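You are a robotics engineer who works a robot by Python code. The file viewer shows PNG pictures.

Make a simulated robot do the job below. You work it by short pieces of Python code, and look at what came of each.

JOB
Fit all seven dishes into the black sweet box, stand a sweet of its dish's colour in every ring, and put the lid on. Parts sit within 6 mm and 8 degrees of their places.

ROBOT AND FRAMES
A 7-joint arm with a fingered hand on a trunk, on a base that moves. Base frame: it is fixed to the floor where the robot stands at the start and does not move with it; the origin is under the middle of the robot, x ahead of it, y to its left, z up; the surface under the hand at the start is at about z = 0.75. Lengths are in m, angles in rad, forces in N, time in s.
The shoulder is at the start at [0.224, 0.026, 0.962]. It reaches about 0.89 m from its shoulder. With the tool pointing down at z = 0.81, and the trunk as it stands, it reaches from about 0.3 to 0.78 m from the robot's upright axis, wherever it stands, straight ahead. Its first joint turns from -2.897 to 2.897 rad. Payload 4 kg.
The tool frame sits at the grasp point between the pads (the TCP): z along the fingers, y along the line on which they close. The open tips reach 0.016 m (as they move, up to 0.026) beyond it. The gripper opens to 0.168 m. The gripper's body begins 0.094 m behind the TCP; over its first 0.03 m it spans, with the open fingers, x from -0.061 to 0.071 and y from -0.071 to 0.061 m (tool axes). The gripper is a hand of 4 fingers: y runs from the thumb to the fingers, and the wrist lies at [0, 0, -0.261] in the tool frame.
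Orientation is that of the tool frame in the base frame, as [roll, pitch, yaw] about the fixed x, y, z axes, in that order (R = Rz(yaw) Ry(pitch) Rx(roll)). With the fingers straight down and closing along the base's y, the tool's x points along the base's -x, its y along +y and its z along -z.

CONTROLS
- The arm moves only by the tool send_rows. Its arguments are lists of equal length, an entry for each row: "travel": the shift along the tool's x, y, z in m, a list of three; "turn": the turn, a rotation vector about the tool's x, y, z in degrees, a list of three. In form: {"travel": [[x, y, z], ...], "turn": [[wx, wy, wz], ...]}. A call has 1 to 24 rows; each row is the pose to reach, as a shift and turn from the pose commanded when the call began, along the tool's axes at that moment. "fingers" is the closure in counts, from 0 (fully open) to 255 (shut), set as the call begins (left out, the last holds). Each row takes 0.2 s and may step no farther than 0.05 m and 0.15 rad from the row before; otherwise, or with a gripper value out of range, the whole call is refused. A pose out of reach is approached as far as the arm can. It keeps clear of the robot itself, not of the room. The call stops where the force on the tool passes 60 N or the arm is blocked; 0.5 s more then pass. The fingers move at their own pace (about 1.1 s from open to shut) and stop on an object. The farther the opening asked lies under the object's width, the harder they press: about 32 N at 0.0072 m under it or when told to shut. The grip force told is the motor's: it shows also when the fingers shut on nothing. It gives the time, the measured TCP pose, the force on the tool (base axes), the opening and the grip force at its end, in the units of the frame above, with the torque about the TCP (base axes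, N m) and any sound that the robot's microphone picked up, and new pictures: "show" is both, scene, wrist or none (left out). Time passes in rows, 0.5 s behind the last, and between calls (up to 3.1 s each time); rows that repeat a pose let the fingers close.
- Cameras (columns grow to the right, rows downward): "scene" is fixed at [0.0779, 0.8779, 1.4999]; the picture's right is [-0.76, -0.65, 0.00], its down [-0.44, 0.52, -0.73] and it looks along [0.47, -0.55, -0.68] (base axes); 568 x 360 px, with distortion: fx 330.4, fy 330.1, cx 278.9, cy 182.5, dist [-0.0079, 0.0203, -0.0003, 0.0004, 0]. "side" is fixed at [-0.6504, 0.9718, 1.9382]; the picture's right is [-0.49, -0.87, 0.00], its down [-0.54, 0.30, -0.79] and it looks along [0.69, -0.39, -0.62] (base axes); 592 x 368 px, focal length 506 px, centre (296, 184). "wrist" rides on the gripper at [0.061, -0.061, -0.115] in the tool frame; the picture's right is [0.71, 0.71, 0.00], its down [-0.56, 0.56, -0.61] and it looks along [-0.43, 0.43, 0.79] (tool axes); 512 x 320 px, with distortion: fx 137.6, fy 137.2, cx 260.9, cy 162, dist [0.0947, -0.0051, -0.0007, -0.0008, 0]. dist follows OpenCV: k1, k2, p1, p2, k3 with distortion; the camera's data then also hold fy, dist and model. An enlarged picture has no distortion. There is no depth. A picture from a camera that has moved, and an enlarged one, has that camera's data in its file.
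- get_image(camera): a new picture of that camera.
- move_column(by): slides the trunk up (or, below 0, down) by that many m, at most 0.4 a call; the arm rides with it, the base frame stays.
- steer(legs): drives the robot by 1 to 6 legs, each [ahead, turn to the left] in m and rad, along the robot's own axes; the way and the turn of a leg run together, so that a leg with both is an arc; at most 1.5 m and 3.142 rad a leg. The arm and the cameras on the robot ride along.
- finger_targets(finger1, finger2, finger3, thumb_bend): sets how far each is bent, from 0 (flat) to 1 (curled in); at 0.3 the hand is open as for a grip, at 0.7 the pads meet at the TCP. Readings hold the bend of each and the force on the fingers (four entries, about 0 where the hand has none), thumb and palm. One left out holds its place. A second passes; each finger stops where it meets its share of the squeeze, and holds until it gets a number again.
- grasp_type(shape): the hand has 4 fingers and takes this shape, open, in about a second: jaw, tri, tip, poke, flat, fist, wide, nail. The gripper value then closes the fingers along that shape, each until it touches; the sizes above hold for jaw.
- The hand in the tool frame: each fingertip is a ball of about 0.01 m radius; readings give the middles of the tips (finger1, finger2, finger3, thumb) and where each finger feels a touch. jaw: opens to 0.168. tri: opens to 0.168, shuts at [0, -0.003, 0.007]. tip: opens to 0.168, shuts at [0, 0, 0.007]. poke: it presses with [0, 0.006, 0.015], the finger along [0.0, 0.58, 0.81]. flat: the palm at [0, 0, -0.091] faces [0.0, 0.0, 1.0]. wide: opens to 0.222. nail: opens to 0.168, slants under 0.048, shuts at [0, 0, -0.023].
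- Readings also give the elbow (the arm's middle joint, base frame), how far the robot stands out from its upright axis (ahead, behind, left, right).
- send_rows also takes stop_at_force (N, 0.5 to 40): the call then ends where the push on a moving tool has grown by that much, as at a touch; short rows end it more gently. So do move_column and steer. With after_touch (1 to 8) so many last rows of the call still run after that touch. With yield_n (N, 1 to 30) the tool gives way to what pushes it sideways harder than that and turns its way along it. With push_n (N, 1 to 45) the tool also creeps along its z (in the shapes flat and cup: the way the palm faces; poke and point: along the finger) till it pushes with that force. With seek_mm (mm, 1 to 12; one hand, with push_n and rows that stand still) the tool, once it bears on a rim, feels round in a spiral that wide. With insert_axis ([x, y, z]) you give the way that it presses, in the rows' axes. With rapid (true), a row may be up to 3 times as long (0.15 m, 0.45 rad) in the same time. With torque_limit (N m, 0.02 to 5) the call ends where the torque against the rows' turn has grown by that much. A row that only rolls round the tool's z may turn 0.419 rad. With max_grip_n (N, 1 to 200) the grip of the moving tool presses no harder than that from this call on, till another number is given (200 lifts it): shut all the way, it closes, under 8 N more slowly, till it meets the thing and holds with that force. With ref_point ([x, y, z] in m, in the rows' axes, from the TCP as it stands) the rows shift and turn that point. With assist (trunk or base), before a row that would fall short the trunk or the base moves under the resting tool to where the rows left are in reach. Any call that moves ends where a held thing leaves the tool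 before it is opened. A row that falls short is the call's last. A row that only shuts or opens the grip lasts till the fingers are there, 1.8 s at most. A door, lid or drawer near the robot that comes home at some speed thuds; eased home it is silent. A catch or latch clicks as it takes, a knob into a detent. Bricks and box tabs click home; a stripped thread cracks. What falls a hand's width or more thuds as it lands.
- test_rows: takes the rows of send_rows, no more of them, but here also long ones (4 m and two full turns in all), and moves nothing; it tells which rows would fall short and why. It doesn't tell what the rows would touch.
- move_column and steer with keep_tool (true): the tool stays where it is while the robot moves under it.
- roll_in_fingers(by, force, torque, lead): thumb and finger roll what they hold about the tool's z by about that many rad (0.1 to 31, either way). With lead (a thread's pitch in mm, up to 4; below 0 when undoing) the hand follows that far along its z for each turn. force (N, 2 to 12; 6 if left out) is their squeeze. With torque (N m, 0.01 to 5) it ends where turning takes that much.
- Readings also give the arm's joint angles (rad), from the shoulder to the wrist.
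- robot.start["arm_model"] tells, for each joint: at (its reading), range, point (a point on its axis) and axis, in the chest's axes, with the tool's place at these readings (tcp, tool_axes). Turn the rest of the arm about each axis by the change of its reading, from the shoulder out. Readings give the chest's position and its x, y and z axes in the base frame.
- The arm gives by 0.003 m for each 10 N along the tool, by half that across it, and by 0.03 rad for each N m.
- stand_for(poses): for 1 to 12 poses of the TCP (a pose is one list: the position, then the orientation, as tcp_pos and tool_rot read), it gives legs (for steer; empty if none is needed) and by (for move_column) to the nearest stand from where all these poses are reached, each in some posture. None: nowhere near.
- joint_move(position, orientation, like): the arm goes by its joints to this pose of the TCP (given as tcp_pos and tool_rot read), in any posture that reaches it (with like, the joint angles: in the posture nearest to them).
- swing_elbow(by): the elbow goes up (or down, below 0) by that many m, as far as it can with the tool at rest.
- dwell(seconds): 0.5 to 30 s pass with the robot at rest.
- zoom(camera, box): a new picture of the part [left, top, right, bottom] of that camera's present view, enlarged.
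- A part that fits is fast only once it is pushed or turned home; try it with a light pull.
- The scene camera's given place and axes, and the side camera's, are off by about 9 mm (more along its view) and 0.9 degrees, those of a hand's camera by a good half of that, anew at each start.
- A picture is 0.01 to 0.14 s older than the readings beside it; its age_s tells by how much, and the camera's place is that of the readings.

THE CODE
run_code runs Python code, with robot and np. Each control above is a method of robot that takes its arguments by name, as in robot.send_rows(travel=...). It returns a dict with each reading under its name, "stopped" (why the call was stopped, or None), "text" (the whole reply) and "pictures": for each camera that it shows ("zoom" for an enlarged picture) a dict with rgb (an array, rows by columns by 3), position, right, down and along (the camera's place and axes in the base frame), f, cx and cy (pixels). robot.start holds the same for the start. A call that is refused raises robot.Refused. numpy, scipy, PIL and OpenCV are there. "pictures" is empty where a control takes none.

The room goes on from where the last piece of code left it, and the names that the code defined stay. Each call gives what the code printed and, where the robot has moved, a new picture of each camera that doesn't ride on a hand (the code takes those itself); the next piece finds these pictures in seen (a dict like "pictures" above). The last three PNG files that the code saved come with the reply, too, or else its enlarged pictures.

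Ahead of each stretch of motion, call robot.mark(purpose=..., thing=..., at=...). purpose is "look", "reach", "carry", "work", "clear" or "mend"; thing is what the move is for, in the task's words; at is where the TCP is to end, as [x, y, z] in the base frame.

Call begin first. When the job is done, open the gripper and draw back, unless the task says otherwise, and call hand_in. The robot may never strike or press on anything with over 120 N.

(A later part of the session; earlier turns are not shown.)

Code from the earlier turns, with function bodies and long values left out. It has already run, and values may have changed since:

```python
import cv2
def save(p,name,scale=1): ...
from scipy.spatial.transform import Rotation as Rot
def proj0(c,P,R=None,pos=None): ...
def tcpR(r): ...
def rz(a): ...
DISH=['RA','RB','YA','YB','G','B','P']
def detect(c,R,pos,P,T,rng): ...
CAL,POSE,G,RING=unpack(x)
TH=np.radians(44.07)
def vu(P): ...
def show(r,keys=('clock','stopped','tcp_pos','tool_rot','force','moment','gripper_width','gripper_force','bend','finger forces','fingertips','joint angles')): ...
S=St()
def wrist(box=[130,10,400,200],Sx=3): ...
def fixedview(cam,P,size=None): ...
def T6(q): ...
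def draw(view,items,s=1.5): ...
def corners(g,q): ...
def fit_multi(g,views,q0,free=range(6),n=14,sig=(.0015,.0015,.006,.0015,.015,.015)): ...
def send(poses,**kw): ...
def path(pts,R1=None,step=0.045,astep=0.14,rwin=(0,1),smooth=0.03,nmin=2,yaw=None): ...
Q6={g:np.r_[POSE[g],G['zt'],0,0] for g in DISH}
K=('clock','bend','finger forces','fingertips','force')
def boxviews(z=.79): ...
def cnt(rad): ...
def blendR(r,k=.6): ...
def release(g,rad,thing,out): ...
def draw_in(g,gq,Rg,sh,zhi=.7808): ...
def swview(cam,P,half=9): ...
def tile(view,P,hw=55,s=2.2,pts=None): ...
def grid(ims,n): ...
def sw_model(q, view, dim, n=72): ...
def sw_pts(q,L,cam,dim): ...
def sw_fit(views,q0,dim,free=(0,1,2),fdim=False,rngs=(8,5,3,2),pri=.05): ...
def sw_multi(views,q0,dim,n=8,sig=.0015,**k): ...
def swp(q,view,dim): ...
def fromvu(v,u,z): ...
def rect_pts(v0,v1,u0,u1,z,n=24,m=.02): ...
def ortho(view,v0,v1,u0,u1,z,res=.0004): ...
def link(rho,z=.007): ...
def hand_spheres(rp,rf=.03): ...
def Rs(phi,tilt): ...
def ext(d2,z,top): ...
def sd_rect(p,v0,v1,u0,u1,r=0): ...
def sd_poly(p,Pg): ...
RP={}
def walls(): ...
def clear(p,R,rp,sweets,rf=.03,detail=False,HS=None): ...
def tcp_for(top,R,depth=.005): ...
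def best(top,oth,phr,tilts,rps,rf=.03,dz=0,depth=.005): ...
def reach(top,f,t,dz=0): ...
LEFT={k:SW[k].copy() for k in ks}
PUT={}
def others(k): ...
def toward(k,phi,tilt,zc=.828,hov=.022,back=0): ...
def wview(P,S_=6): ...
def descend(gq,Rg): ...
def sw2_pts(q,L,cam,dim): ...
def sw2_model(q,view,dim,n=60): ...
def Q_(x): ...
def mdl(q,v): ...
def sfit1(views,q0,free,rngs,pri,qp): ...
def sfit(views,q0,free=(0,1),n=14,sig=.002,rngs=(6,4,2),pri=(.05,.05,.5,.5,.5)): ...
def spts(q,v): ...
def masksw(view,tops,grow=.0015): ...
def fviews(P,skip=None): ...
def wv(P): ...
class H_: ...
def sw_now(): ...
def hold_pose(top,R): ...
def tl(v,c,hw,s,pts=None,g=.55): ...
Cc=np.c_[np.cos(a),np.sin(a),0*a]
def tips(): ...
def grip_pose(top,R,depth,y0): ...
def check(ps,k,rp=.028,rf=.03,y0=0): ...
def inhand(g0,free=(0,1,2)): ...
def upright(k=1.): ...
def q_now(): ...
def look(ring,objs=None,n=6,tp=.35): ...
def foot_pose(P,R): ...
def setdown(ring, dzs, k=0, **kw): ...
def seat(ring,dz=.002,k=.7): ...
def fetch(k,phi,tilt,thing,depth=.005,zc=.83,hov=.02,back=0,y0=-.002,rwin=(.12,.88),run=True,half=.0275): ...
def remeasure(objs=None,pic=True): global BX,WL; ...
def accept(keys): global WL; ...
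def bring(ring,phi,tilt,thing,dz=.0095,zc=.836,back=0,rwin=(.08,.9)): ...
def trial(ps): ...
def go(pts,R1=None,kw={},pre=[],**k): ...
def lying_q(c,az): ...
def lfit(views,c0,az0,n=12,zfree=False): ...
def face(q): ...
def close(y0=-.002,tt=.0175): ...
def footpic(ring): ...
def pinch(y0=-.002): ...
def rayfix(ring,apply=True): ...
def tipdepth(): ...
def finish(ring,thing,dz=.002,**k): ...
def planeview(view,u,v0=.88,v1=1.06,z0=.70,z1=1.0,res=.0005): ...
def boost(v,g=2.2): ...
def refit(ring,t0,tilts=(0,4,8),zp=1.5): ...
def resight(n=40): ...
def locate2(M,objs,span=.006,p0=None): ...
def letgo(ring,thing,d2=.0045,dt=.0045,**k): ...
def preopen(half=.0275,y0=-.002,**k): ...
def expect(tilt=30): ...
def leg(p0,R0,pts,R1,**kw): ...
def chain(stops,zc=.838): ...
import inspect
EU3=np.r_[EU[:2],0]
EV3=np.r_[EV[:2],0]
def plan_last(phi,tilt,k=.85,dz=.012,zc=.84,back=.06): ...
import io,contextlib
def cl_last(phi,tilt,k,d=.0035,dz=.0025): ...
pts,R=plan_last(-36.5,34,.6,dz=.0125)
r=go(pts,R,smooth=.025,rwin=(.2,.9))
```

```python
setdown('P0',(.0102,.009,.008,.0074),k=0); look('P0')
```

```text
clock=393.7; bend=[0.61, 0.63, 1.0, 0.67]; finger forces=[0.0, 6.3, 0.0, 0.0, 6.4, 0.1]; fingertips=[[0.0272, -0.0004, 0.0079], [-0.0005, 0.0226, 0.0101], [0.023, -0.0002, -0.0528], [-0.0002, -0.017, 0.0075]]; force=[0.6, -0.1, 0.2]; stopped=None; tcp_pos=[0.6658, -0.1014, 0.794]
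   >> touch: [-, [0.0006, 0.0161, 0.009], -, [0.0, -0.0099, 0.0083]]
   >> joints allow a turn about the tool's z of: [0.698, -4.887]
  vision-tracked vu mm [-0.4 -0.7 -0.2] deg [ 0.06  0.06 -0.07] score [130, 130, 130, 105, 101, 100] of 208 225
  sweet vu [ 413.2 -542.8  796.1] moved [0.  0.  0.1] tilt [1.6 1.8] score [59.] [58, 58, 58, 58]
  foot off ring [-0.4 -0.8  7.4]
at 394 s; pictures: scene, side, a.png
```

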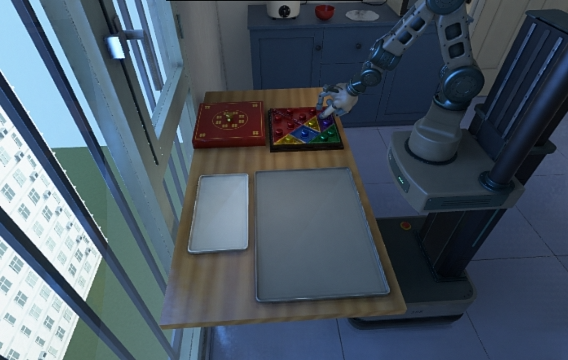

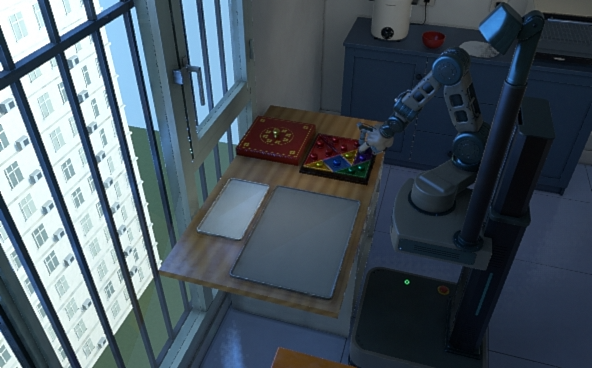

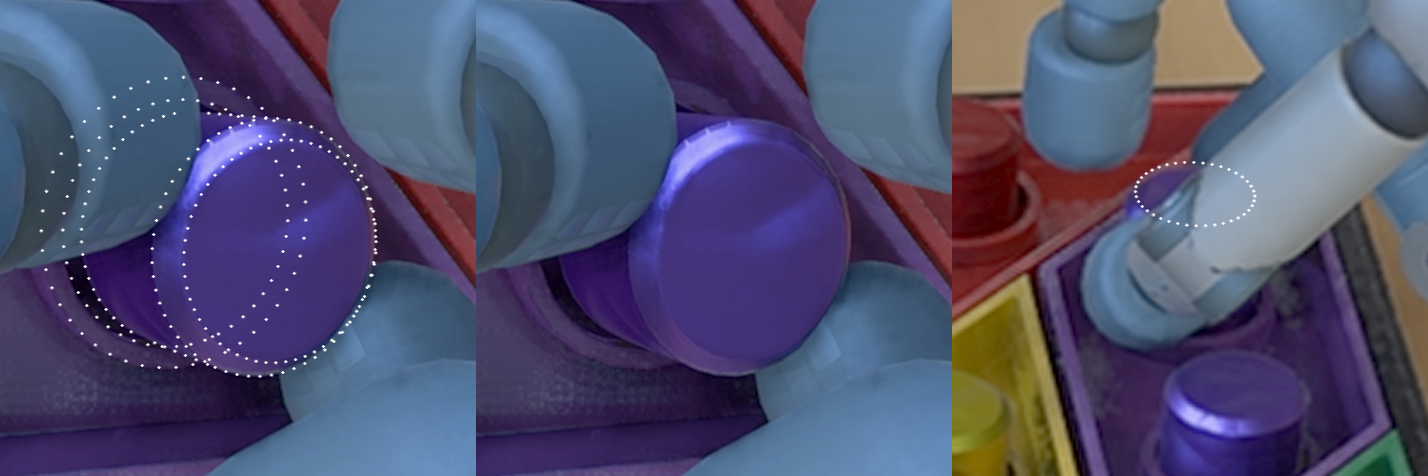

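```python
try:
    rayfix('P0',apply=False)
except Exception as e: print('rayfix',e)
footpic('P0')
```

```text
ray scores [(np.float64(-4.0), 16), (np.float64(-3.0), 14), (np.float64(-2.0), 21), (np.float64(-1.0), 31), (np.float64(0.0), 28), (np.float64(1.0), 24), (np.float64(2.0), 18), (np.float64(3.0), 14), (np.float64(4.0), 10), (np.float64(5.0), 8), (np.float64(6.0), 9)]
  best -1.0 31
  foot off ring [-0.4 -0.8  7.4]
at 394 s; pictures: b.png, a.png
```

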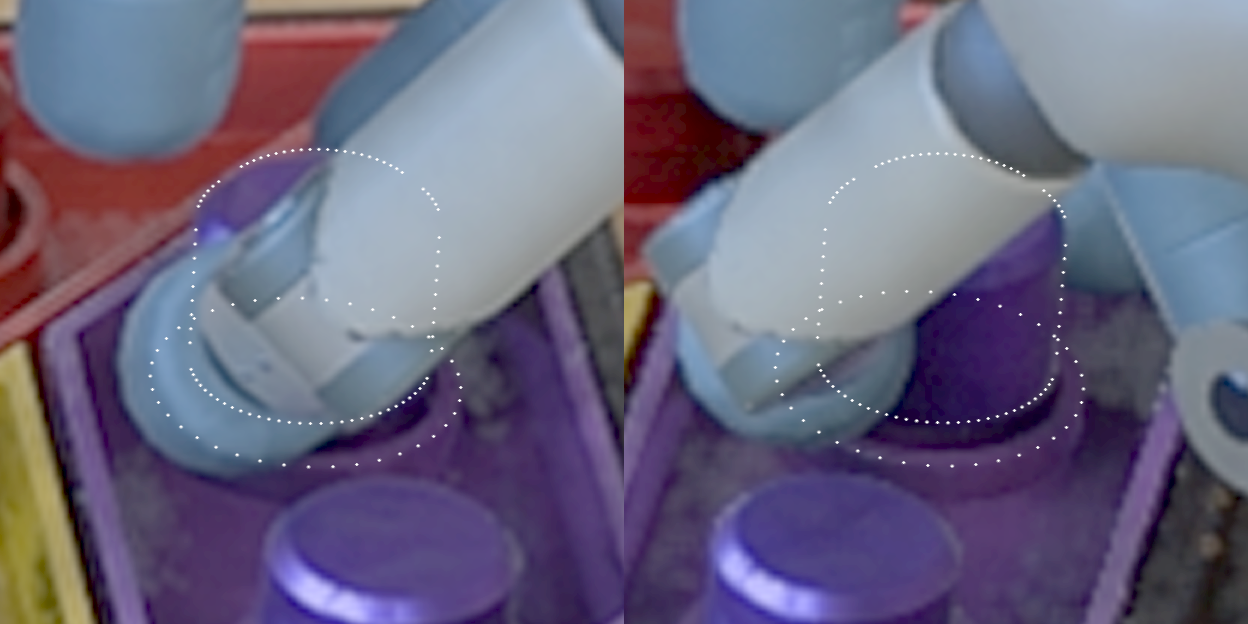

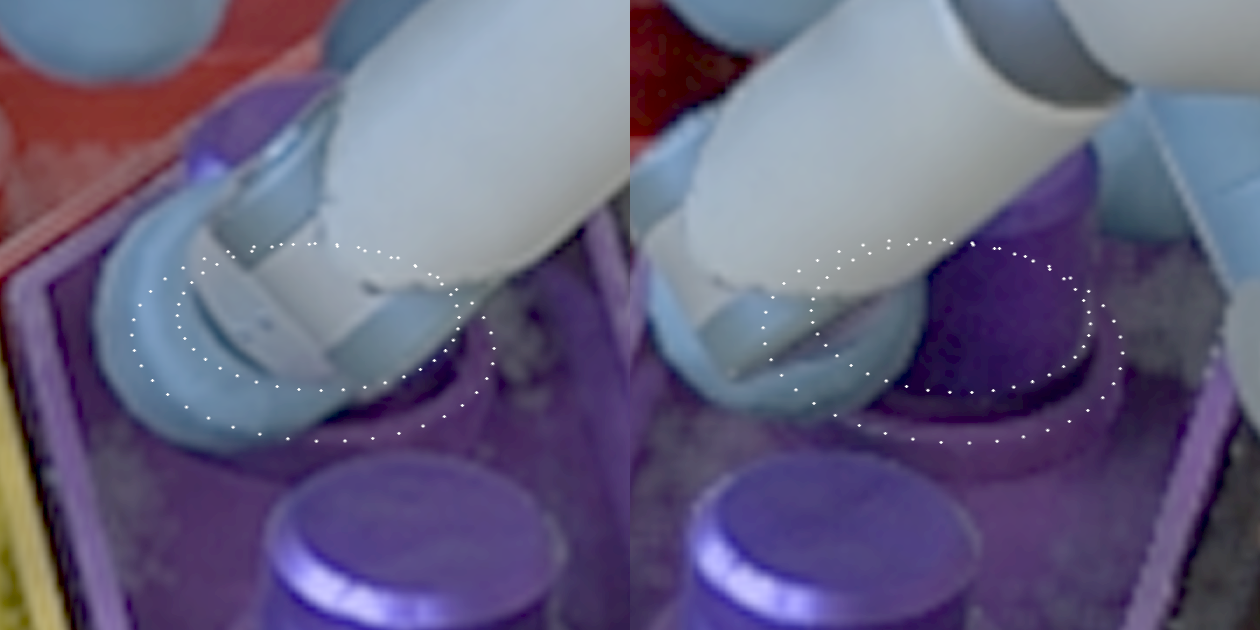

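```python
off=seat('P0',.0028,k=0)
```

```text
clock=395.2; bend=[0.61, 0.63, 1.0, 0.67]; finger forces=[0.0, 6.5, 0.1, 0.0, 6.4, 0.0]; fingertips=[[0.0272, -0.0004, 0.0079], [-0.0005, 0.0226, 0.0101], [0.023, -0.0002, -0.0528], [-0.0002, -0.017, 0.0075]]; force=[-0.6, -0.3, 0.8]; stopped=None; tcp_pos=[0.6652, -0.0997, 0.7883]
   >> touch: [-, [-0.0003, 0.0159, 0.0086], -, [-0.0002, -0.01, 0.0076]]
   >> joints allow a turn about the tool's z of: [0.698, -4.887]
  vision-tracked vu mm [ 0.1  0.1 -0.3] deg [-0.   -0.06  0.01] score [127, 110, 105, 101, 98, 93] of 200 220
  sweet vu [ 413.5 -542.   791.1] moved [-0.2 -0.  -0. ] tilt [0.1 1.1] score [59.] [59, 58, 58, 58]
  foot off ring [ 0.1 -0.4  2.4]
at 395 s; pictures: scene, side, a.png
```

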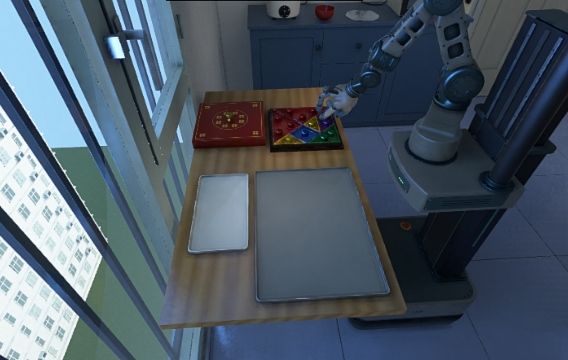

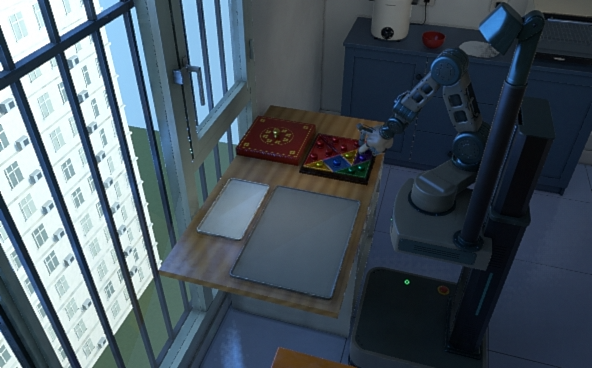

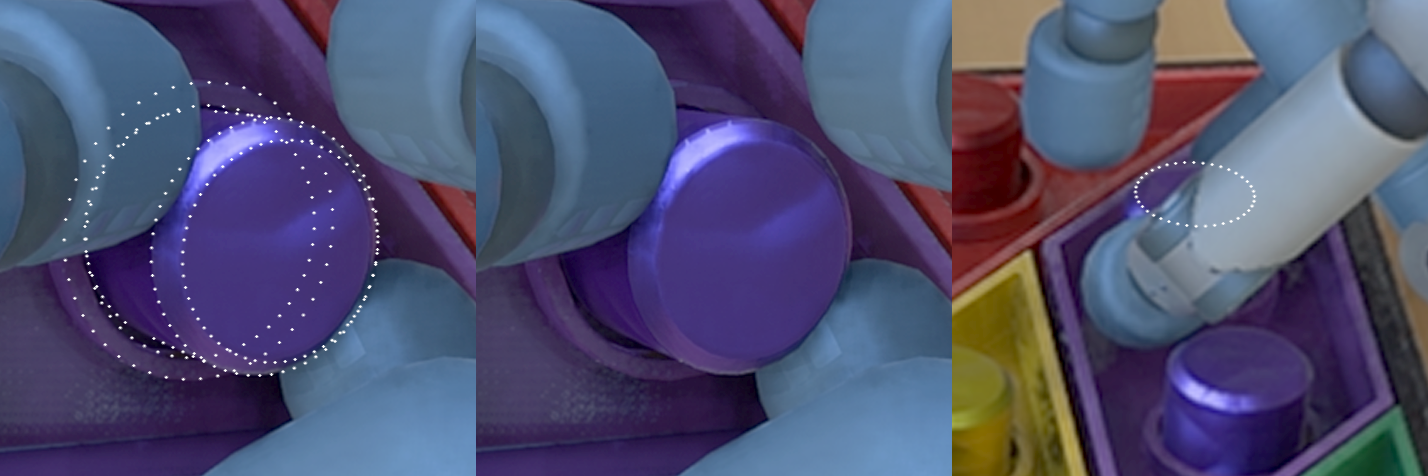

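```python
letgo('P0','purple sweet',d2=.0045,dt=.0048)
```

```text
clock=396.4; bend=[0.61, 0.61, 1.0, 0.64]; finger forces=[0.1, 0.1, 0.0, 0.1, 0.1, 0.0]; fingertips=[[0.0272, -0.0004, 0.0079], [-0.0002, 0.0274, 0.0064], [0.023, -0.0002, -0.0528], [0.001, -0.0226, 0.0074]]; force=[-0.5, -0.1, 1.2]
   >> mean force: [-0.3, -0.05, 0.17]
  sweet vu [ 413.3 -541.3  789.9] moved [0.3 0.2 0. ] tilt [0. 0.] score [62.] [62, 62, 62, 61]
  off ring [0.3 0.2 1.2]
at 396 s; pictures: scene, side, a.png
```

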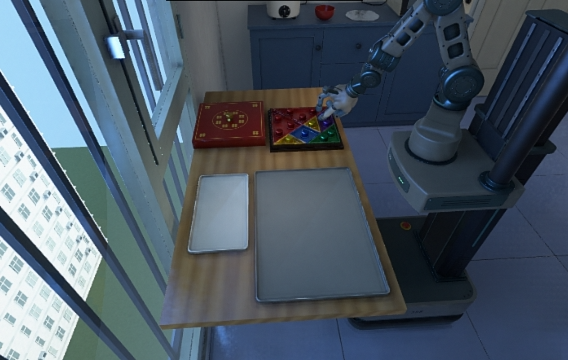

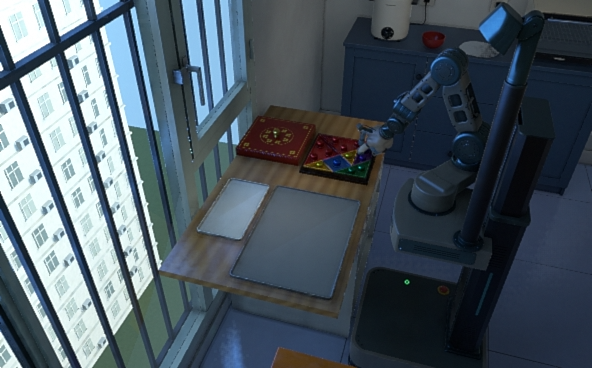

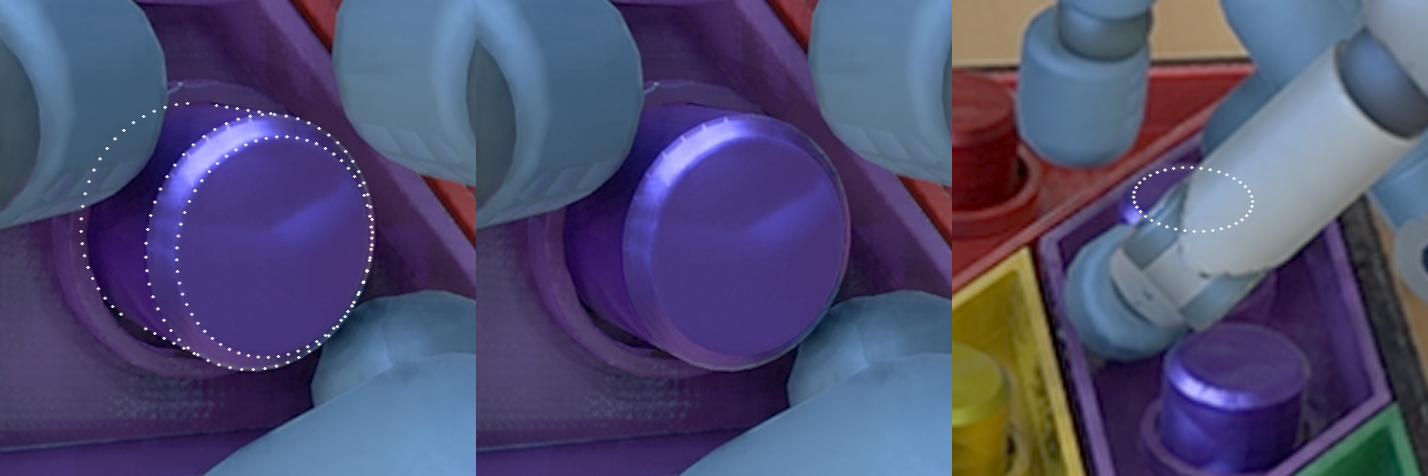

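```python
print(Q6['L'],Q6['X'],vu(Q6['L'][:2]),vu(Q6['X'][:2]))
kn=np.r_[Q6['L'][:2],.803]
V=[swview(c,kn) for c in ('scene','side')]
save(np.hstack([tl(v,kn,55,6,g=.7) for v in V]),'a.png')
```

```text
[0.9299 0.1681 0.7694 0.7888 0.     0.    ] [0.6999 0.001  0.7638 0.7786 0.     0.    ] [ 0.785  -0.5261] [ 0.5035 -0.4861]
at 396 s; pictures: a.png
```

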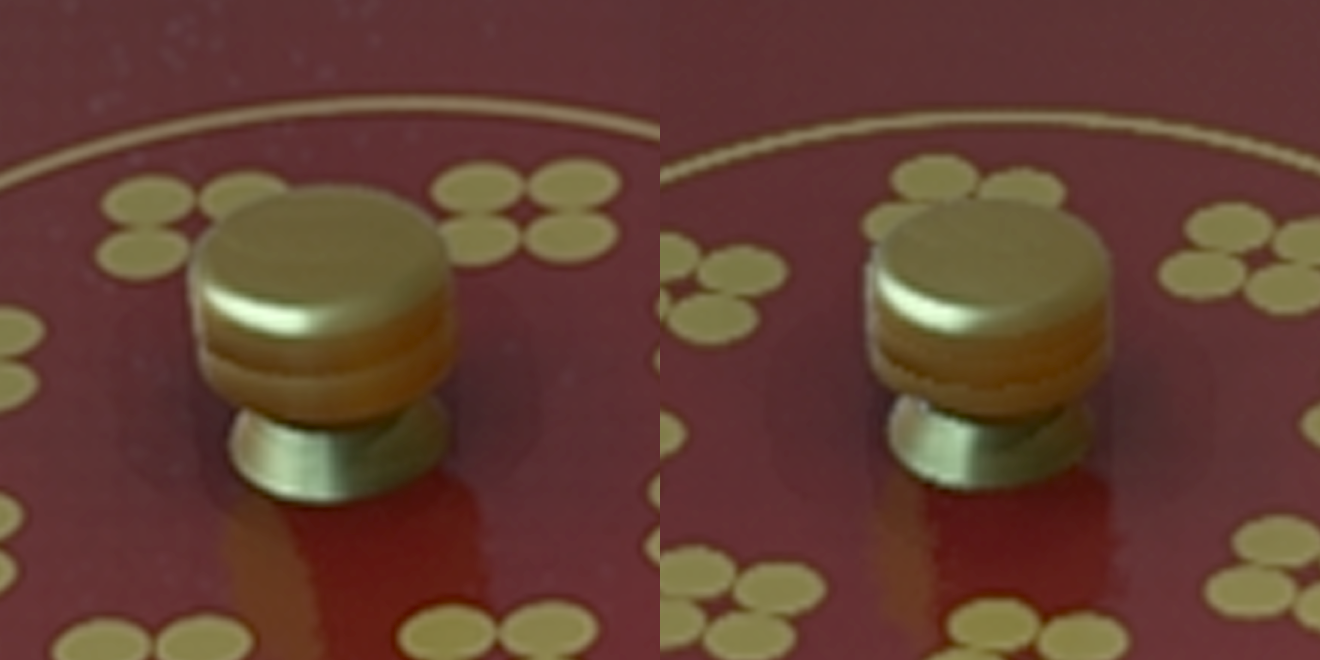

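```python
VL=[fixedview(c,corners('L',Q6['L'])) for c in ('scene','side')]
qL=fit_multi('L',VL,Q6['L'],free=(0,1,2),n=6)
print(G)
c0=qL[:2]
prof=[(.011,.7888),(.0135,.8035),(.0135,.8105),(.011,.8135)]
pts=np.vstack([Cc*r_+np.r_[c0,z] for r_,z in prof])
save(np.hstack([tl(v,kn,55,6,pts=pts,g=.7) for v in V]),'a.png')
save(draw(VL[0],[('L',qL)],1.5),'b.png')
```

```text
scores [161, 161, 161, 161, 161, 161]
  L: vu [ 784.9031 -526.0859] yaw 0.03 z 788.8 tilt [0. 0.] n [96, 96] med 0.16
{'S': 0.24, 'e': np.float64(0.0006197413987377555), 't': np.float64(0.0029452057354701867), 'zt': np.float64(0.7725862934889074), 'h': np.float64(0.015492014779788415), 'dr': np.float64(0.001708236017789198), 'zr': np.float64(0.765720820579612), 'ro': np.float64(0.017155152701698418), 'ri': np.float64(0.01460467641505204), 'Xo': np.float64(0.2523559309263068), 'Xi': np.float64(0.2415155927170951), 'Xz': np.float64(0.7786148805827865), 'Xp': np.float64(0.2679702916597393), 'Xpz': np.float64(0.7634317352697046), 'Ls': np.float64(0.2639925042012554), 'Lz': np.float64(0.7888413272166906), 'z0': np.float64(0.7537789619661853)}
at 396 s; pictures: a.png, b.png
```

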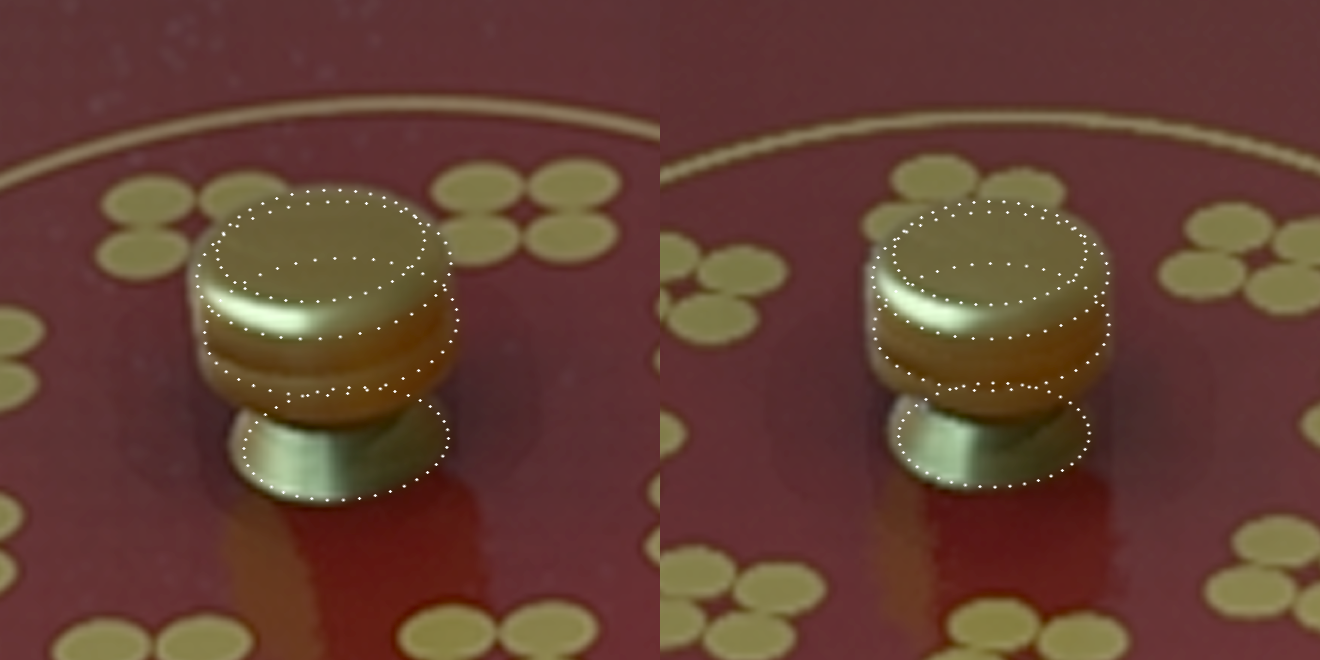

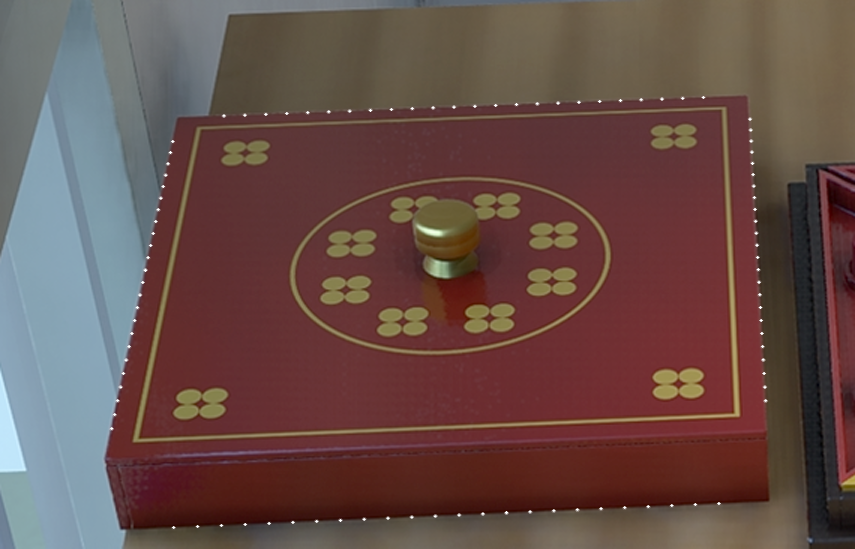

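```python
Q6['L']=qL.copy()
print({k:S.r[k] for k in S.r if k not in('pictures','text')})
KN=np.r_[qL[:2],.8055]+.0004*EV3
def RL(phi,tilt,rad=-26):
    d=rz(TH+np.radians(rad))@np.array([1.,0,0]);ax=np.cross([0,0,-1.],d)
    return Rot.from_rotvec(ax*np.radians(tilt)).as_matrix()@Rs(phi,0)
def seq(R,extra=True):
    g=KN-R@[0,0,.008];top=np.r_[S.p[:2],.85]
    ps=path([top,g+[0,0,.04],g],R,smooth=.02,rwin=(.1,.8))
    idx=np.unique(np.linspace(0,len(ps)-1,16).round().astype(int));ps=[ps[i] for i in idx]
    d=np.r_[Q6['X'][:2]-qL[:2],0]
    if extra: ps+=[(g+[0,0,.02],R),(g+[0,0,.04],R),(g+[0,0,.055]+.1*d,R),(g+[0,0,.06]+.5*d,R),(g+[0,0,.055]+d,R),(g+[0,0,.009]+d,R)]
    return ps
for t in (0,2,3,4,5,6,8):
    print(t,trial(seq(RL(-26,t)))[:420].replace('\n',' | '))
```

```text
{'stopped': None, 'clock': 396.4, 'tcp_pos': [0.6653, -0.0995, 0.7882], 'tool_rot': [3.074, -0.635, 0.168], 'force': [-0.5, -0.1, 1.2], 'mean force': [-0.3, -0.05, 0.17], 'moment': [0.01, 0.0, 0.02], 'gripper_width': 0.0213, 'gripper_force': 0.0, 'shape': 'fingers', 'bend': [0.61, 0.61, 1.0, 0.64], 'finger forces': [0.1, 0.1, 0.0, 0.1, 0.1, 0.0], 'fingertips': [[0.0272, -0.0004, 0.0079], [-0.0002, 0.0274, 0.0064], [0.023, -0.0002, -0.0528], [0.001, -0.0226, 0.0074]], 'joint angles': [2.182, -1.92, 0.36, 2.405, 0.269, -0.202, 1.908], 'elbow': [0.3781, -0.1607, 1.2491], 'trunk travel left (down, up)': [-0.5, 0.09], 'robot x, y, heading': [0.2026, -0.0953, 0.77], 'stands out': [0.374, 0.258, 0.267, 0.376], 'chest position': [0.2018, -0.0971, 1.0151], 'chest axes': [[0.7185, 0.6955, 0.0], [-0.6955, 0.7185, 0.0001], [0.0, -0.0001, 1.0]]}
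0 would fall short: row 11, 14, 15 (row 11: the arm can't take that pose from this posture; short by 0.005 m and 0.0 rad; another posture of the arm reaches the last pose; with assist the robot looks for a place from which the rows are in reach) | fingertips at the last pose, as now bent (base frame): [[0.724, 0.009, 0.814], [0.705, -0.025, 0.814], [0.719, 0.008, 0.874], [0.69, 0.021, 0.814]]
2 every row is in reach | fingertips at the last pose, as now bent (base frame): [[0.724, 0.009, 0.815], [0.705, -0.025, 0.814], [0.717, 0.007, 0.875], [0.69, 0.021, 0.814]]
3 every row is in reach | fingertips at the last pose, as now bent (base frame): [[0.724, 0.009, 0.816], [0.705, -0.025, 0.814], [0.716, 0.007, 0.875], [0.69, 0.021, 0.814]]
4 every row is in reach | fingertips at the last pose, as now bent (base frame): [[0.723, 0.009, 0.816], [0.705, -0.025, 0.814], [0.715, 0.006, 0.876], [0.69, 0.021, 0.814]]
5 every row is in reach | fingertips at the last pose, as now bent (base frame): [[0.723, 0.009, 0.817], [0.705, -0.025, 0.814], [0.714, 0.006, 0.876], [0.69, 0.021, 0.814]]
6 every row is in reach | fingertips at the last pose, as now bent (base frame): [[0.723, 0.009, 0.817], [0.705, -0.025, 0.814], [0.713, 0.006, 0.876], [0.69, 0.021, 0.814]]
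8 every row is in reach | fingertips at the last pose, as now bent (base frame): [[0.723, 0.009, 0.818], [0.705, -0.025, 0.814], [0.711, 0.005, 0.877], [0.69, 0.021, 0.814]]
at 396 s; pictures: scene, side
```

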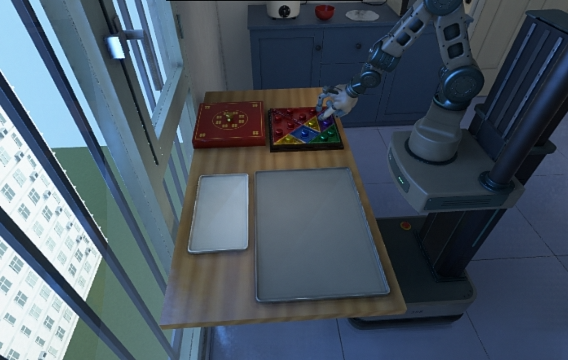

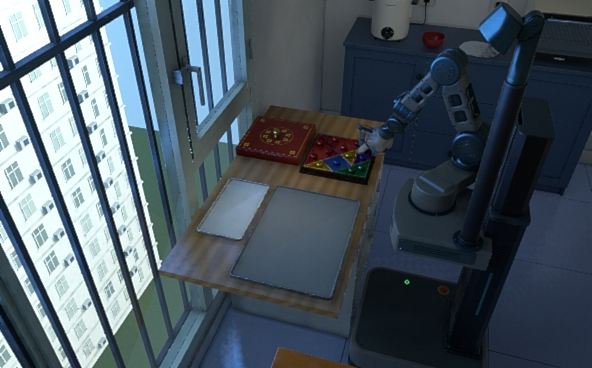

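```python
RK=RL(-26,3.5);GK=KN-RK@[0,0,.008];hov=GK+[0,0,.03]
top=np.r_[S.p[:2],.85]
ps=path([top,np.r_[hov[:2],.858]-.04*(hov-top)/np.linalg.norm(hov-top),hov],RK,smooth=.025,rwin=(.1,.85))
print([np.round(p[2],3) for p,R in ps],trial(ps)[:50])
rp,yy=tips();check(ps[:5],'zz',rp,H_.rf,yy)
n1=next(i for i,(p,R) in enumerate(ps) if p[2]>.835)+1;print(n1,len(ps),[(vu(p)*1000).round() for p,R in ps[:n1+1]])
```

```text
[np.float64(0.803), np.float64(0.827), np.float64(0.85), np.float64(0.852), np.float64(0.853), np.float64(0.854), np.float64(0.855), np.float64(0.856), np.float64(0.857), np.float64(0.858), np.float64(0.855), np.float64(0.847), np.float64(0.843)] every row is in reach
fingertips at the last pose,
  least clearance 4.0 mm P0 1 row 0 of 5
3 13 [array([ 412., -536.,  803.]), array([ 412., -536.,  827.]), array([ 429., -535.,  850.]), array([ 471., -534.,  852.])]
at 396 s; pictures: scene, side
```

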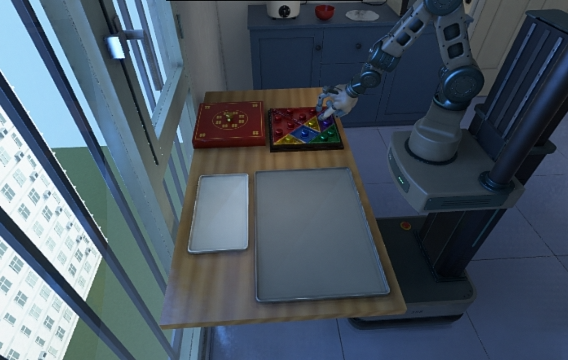

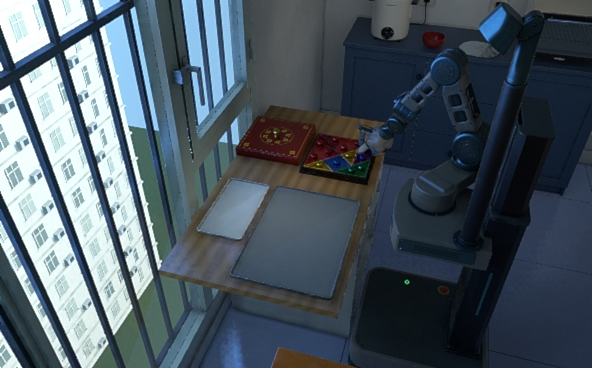

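```python
robot.mark(purpose='clear',thing='purple sweet',at=ps[2][0].tolist())
r=send(ps[:3]);show(r,K+('stopped',))
if not r['stopped']:
    robot.mark(purpose='reach',thing='lid',at=GK.tolist())
    r=send(ps[3:],fingers=cnt(.036),max_grip_n=20);show(r,K+('stopped','tcp_pos','joint angles'))
    print('  reading-tracked mm',((np.array(r['tcp_pos'])-S.p)*1000).round(1),np.degrees(Rot.from_matrix(tcpR(r)@S.R.T).as_rotvec()).round(2))
    VB=boxviews(.785)
    save(draw(VB[0],[],1.7) if False else np.hstack([cv2.resize((255*(v[0]['rgb']/255.)**.7).astype(np.uint8),(760,int(760*v[0]['rgb'].shape[0]/v[0]['rgb'].shape[1])))[:460] for v in VB[:1]]),'a.png')
    save(robot.get_image(camera='wrist')['pictures']['wrist']['rgb'],'b.png')
```

```text
clock=397.5; bend=[0.61, 0.62, 1.0, 0.64]; finger forces=[0.0, 0.0, 0.0, 0.0, 0.0, 0.0]; fingertips=[[0.0272, -0.0004, 0.0079], [0.0008, 0.0271, 0.0062], [0.023, -0.0002, -0.0528], [0.001, -0.0226, 0.0074]]; force=[0.3, -0.4, -0.5]; stopped=None
   >> joints allow a turn about the tool's z of: [1.222, -4.712]
clock=400.0; bend=[0.58, 0.58, 0.58, 0.58]; finger forces=[0.0, 0.0, 0.0, 0.0, 0.1, 0.0]; fingertips=[[0.0356, -0.0005, 0.0066], [0.0003, 0.0343, 0.0067], [-0.0352, -0.0004, 0.0068], [0.0007, -0.0358, 0.0071]]; force=[-0.2, -0.6, -0.1]; stopped=None; tcp_pos=[0.9241, 0.1657, 0.843]; joint angles=[0.693, -0.319, 1.14, 0.504, 0.049, 1.442, 1.599]
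   >> joints allow a turn about the tool's z of: [1.92, -4.538]
  reading-tracked mm [-5.6 -2.4 -0.5] [-0.29  0.21  0.02]
at 400 s; pictures: scene, side, a.png, b.png
```

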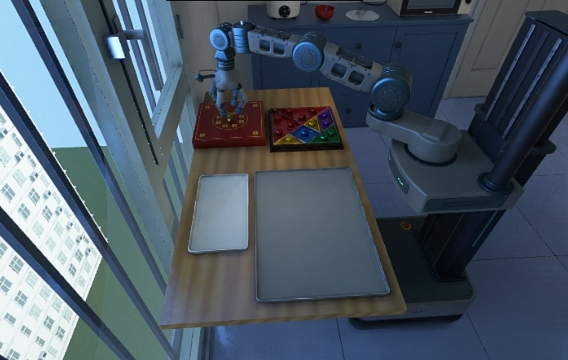

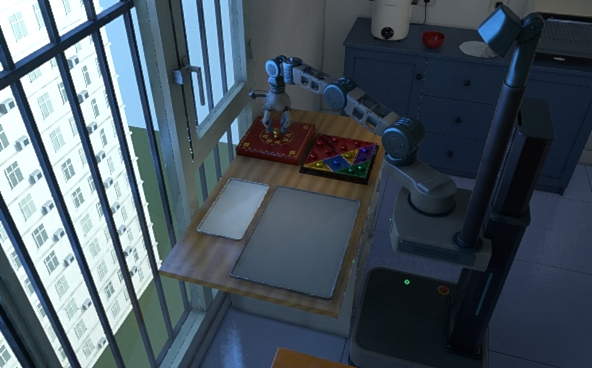

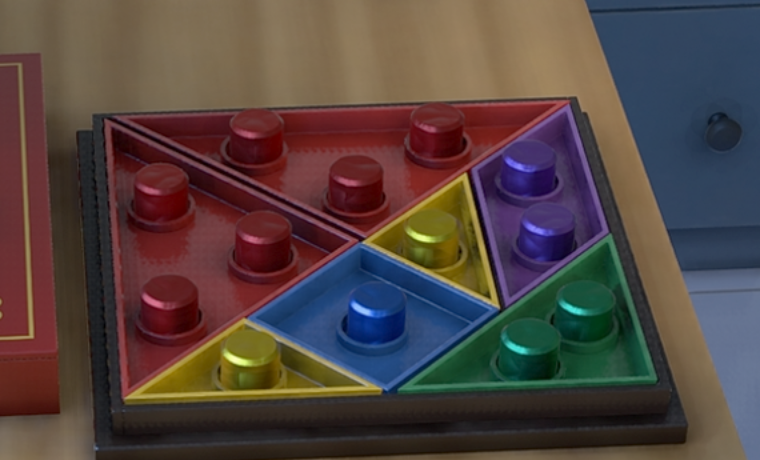

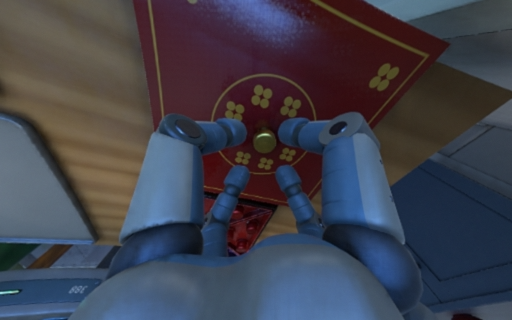

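```python
remeasure(pic=False);accept(['X']+DISH)
V2=boxviews(.785)
for k in PUT:
    V=fviews(RP[k])
    for v in V: masksw(v,[p for j,p in PUT.items() if j!=k and np.linalg.norm(p-v[2])<np.linalg.norm(PUT[k]-v[2])],.001)
    with contextlib.redirect_stdout(io.StringIO()) as f:
        q=sfit(V,PUT[k].copy(),free=(0,1,2),n=10,sig=.001)
    print(k,'off ring vu',(vu(q[:3]-RP[k])*1000).round(1),'top z %.1f'%(q[2]*1000),f.getvalue().split('score')[-1].strip()[:30])
ims=[]
for ci,c in enumerate(('scene','side')):
    row=[tl(swview(c,RP[k]),RP[k]-[0,0,.011],36,2.8,g=.6) for k in PUT]
    row.append(row[0]*0);ims+= [np.hstack(row[:7]),np.hstack(row[7:])]
save(np.vstack(ims),'a.png')
```

```text
X moved [-0.   0.1] -0.0 score 347
  RA moved [-0.1 -0.2] -0.06 score 153
  RB moved [0.  0.1] 0.05 score 133
  YA moved [0. 0.] 0.0 score 138
  YB moved [-0. -0.] -0.01 score 134
  G moved [-0.  0.] -0.0 score 142
  B moved [-0.4  0.5] -0.02 score 205
  P moved [ 0. -0.] 0.01 score 164
G0 off ring vu [-0.3  1.4  5.1] top z 793.8 [43. 46.] [89, 89, 88, 88]
G1 off ring vu [-0.1 -0.2  3.1] top z 791.8 [63. 49.] [112, 112, 112, 112]
YB0 off ring vu [-0.7  0.   4.6] top z 793.3 [49. 51.] [99, 99, 99, 99]
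YA0 off ring vu [ 0.9 -0.7  2.5] top z 791.2 [52. 52.] [103, 103, 102, 102]
P1 off ring vu [0.8 0.8 2.4] top z 791.1 [57. 58.] [115, 115, 114, 114]
RB2 off ring vu [-0.6 -1.2  3.4] top z 792.1 [48. 59.] [107, 107, 107, 107]
RB0 off ring vu [ 1.  -0.4  3.8] top z 792.5 [55. 57.] [112, 112, 112, 111]
RB1 off ring vu [ 0.3 -0.3  2. ] top z 790.7 [67. 66.] [133, 133, 133, 133]
RA1 off ring vu [ 0.1 -1.6  2.8] top z 791.5 [69. 52.] [121, 121, 121, 121]
RA0 off ring vu [-0.1 -0.3  2.5] top z 791.2 [54. 51.] [105, 104, 104, 103]
RA2 off ring vu [0.7 2.5 2.8] top z 791.5 [59. 58.] [117, 117, 117, 116]
B0 off ring vu [-1.6 -0.5  3.3] top z 792.0 [49. 42.] [90, 90, 90, 90]
P0 off ring vu [1.1 0.7 2.3] top z 791.0 [57. 60.] [116, 116, 116, 116]
at 400 s; pictures: a.png
```

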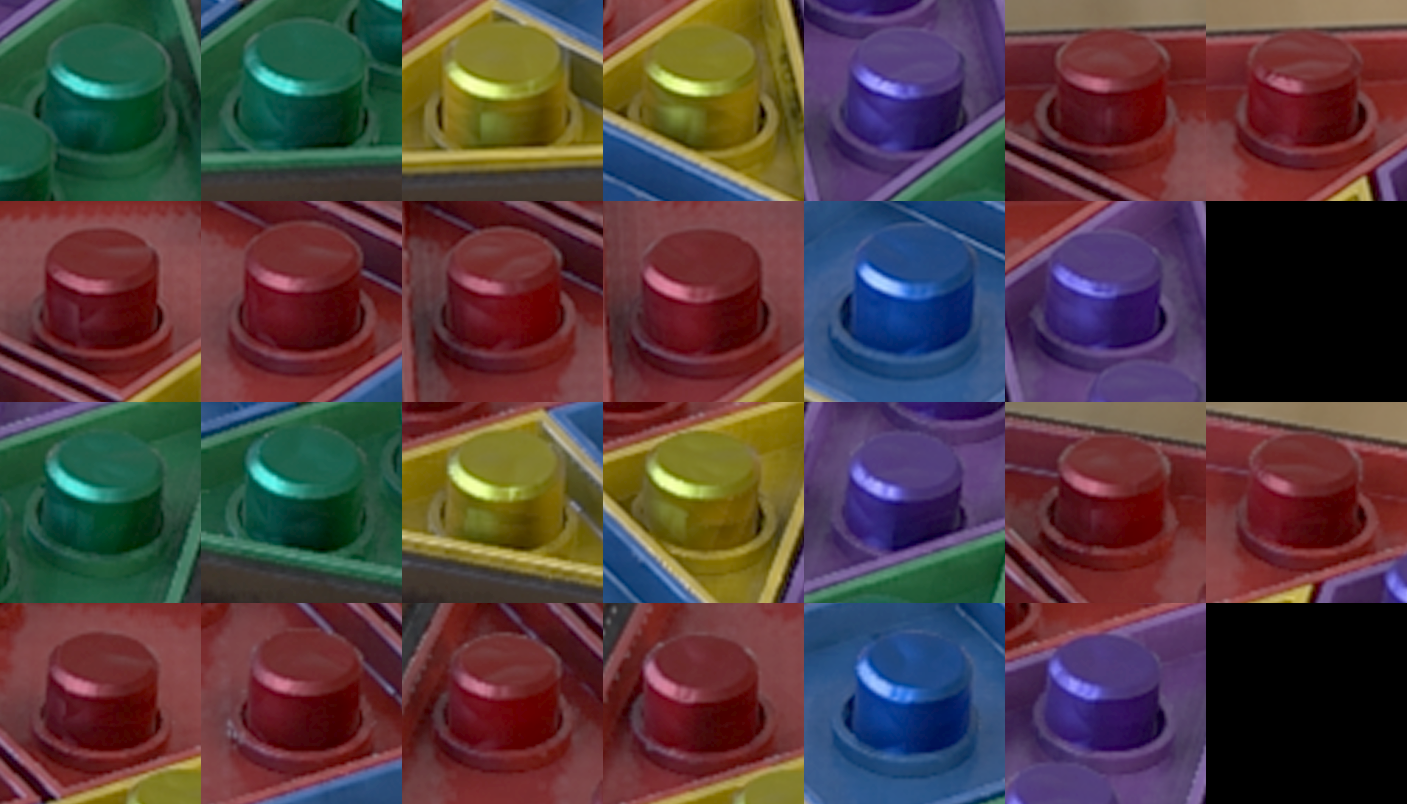

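```python
blendR(S.r,.6)
def knobpts(c,R=np.eye(3),z0=.7888):
    prof=[(.0115,0),(.014,.013),(.014,.0217),(.0112,.0247)]
    return np.vstack([(Cc*r_+[0,0,z])@R.T+np.r_[c[:2],z0] for r_,z in prof])
M=wrist([110,0,470,215],3)
p0=S.p.copy();out=locate2(M,['L'],span=.006)
print((vu(out[0]-p0)*1000).round(1))
W=wv(KN);ims=[tl(W,KN,150,2,pts=knobpts(KN),g=.65)]
S.p=out[0].copy();R_keep=S.R.copy();S.R=out[1]
W=wv(KN);ims+=[tl(W,KN,150,2,pts=knobpts(KN),g=.65)]
S.p=p0;S.R=R_keep
save(np.hstack(ims),'a.png');save(draw((M,out[2],out[3]),[('L',Q6['L'])],1.2),'b.png')
```

```text
vision-tracked vu mm [-4.1  0.2  5.4] deg [0.05 0.06 0.04] score [32, 32, 31, 30, 30, 30] of 33 34
[-4.1  0.2  5.4]
at 400 s; pictures: a.png, b.png
```

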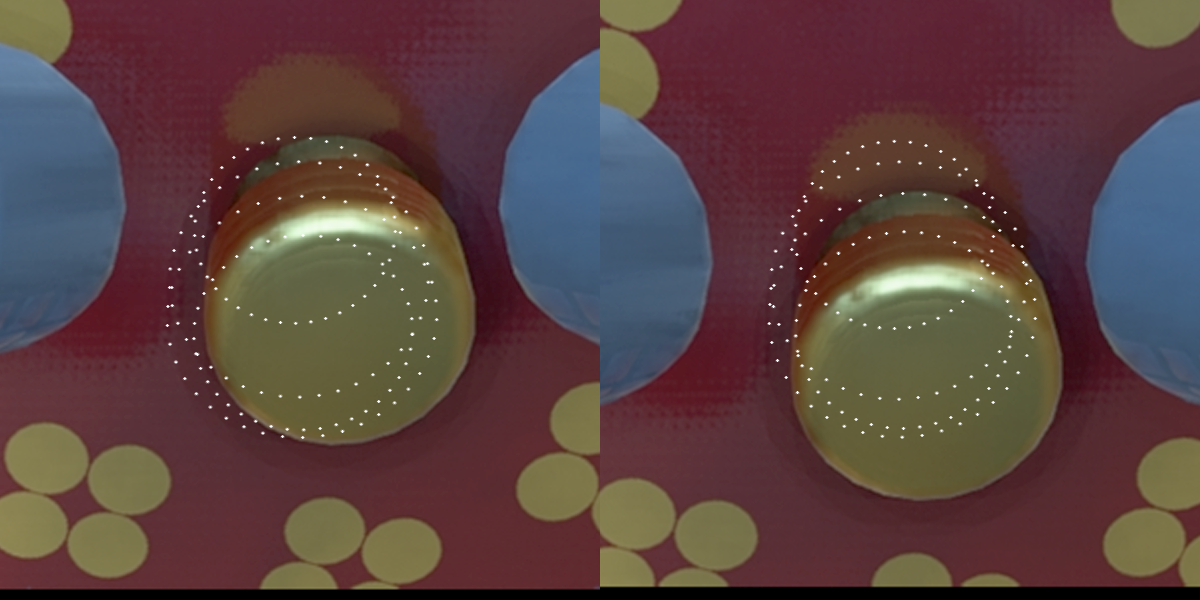

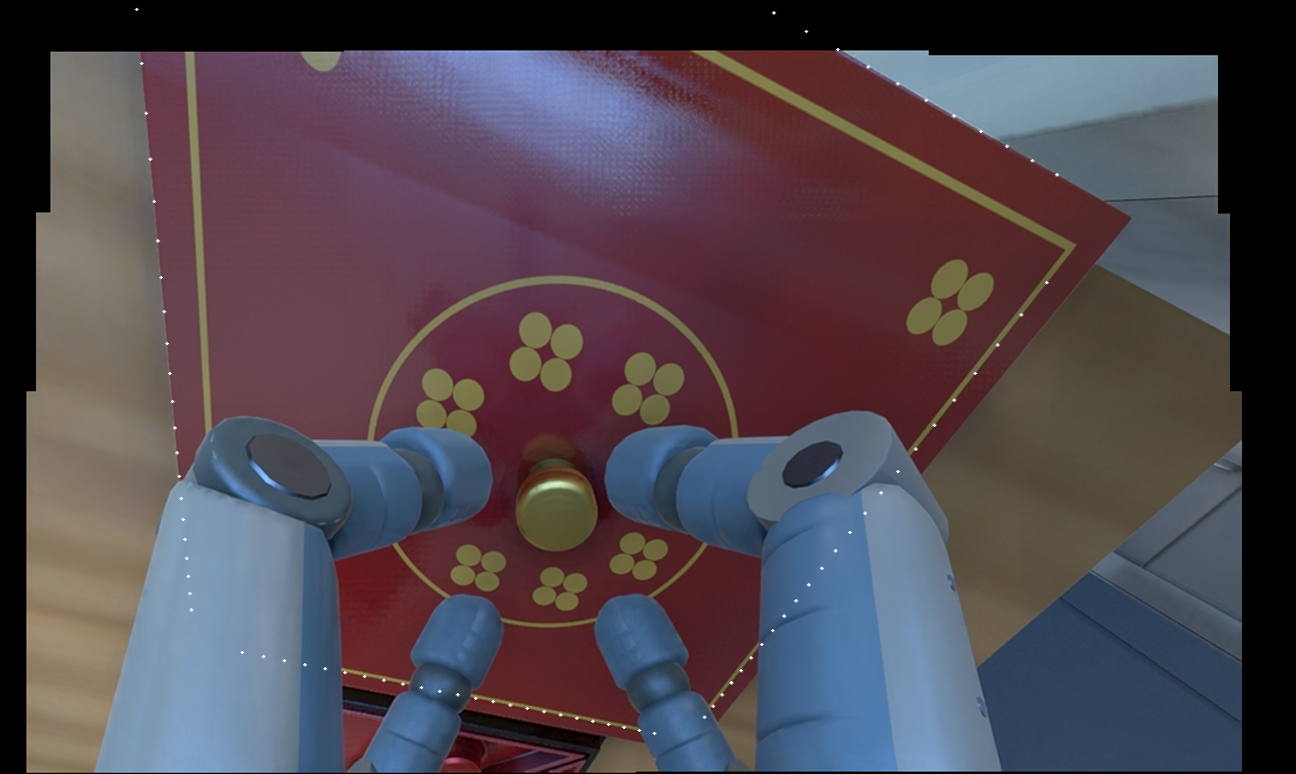

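```python
def rectify(view,q,half=.14,px=.00025,z=0):
    g=np.arange(-half,half,px);X,Y=np.meshgrid(g,g);R,t=T6(q);P=np.c_[X.ravel(),Y.ravel(),np.full(X.size,z)]@R.T+t
    uv=proj0(view[0],P,view[1],view[2]).reshape(*X.shape,2).astype(np.float32)
    return cv2.remap(view[0]['rgb'],uv[...,0],uv[...,1],cv2.INTER_LINEAR),g
from scipy.signal import find_peaks
for v in VL:
    im,g=rectify(v,qL);gold=im[...,1].astype(float)
    sel=(np.abs(g)>.068)&(np.abs(g)<.085)
    for nm,pr in (('x',gold[sel].mean(0)),('y',gold[:,sel].mean(1))):
        o=[]
        for s in (-1,1):
            m=(s*g>.117)&(s*g<.129);w=np.maximum(pr[m]-np.median(pr[m])-.3*(pr[m].max()-np.median(pr[m])),0);o.append((g[m]*w).sum()/w.sum())
        print(nm,np.round(np.array(o)*1000,2))
    X,Y=np.meshgrid(g,g);rr=np.hypot(X,Y);pr=np.array([gold[(rr>a)&(rr<=a+.0003)].mean() for a in np.arange(.055,.07,.0003)]);print(np.round(pr),.055+.0003*(pr.argmax()+.5))
save(im,'a.png')
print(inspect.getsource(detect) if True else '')
```

```text
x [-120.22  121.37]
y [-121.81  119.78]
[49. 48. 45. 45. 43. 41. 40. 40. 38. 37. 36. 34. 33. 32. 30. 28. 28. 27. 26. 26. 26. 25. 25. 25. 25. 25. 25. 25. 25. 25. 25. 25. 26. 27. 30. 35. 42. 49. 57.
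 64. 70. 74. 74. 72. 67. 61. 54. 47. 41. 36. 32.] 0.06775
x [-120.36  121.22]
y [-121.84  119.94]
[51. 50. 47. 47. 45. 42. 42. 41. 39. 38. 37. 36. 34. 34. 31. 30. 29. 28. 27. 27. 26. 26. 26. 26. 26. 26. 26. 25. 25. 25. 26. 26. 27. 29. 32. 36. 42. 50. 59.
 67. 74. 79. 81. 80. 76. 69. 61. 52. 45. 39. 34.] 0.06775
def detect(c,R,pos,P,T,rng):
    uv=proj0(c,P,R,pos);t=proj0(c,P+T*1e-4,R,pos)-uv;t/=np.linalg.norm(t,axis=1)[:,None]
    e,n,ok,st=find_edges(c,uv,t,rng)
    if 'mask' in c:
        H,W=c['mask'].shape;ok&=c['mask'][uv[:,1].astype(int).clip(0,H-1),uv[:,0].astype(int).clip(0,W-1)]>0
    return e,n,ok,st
at 400 s; pictures: a.png
```

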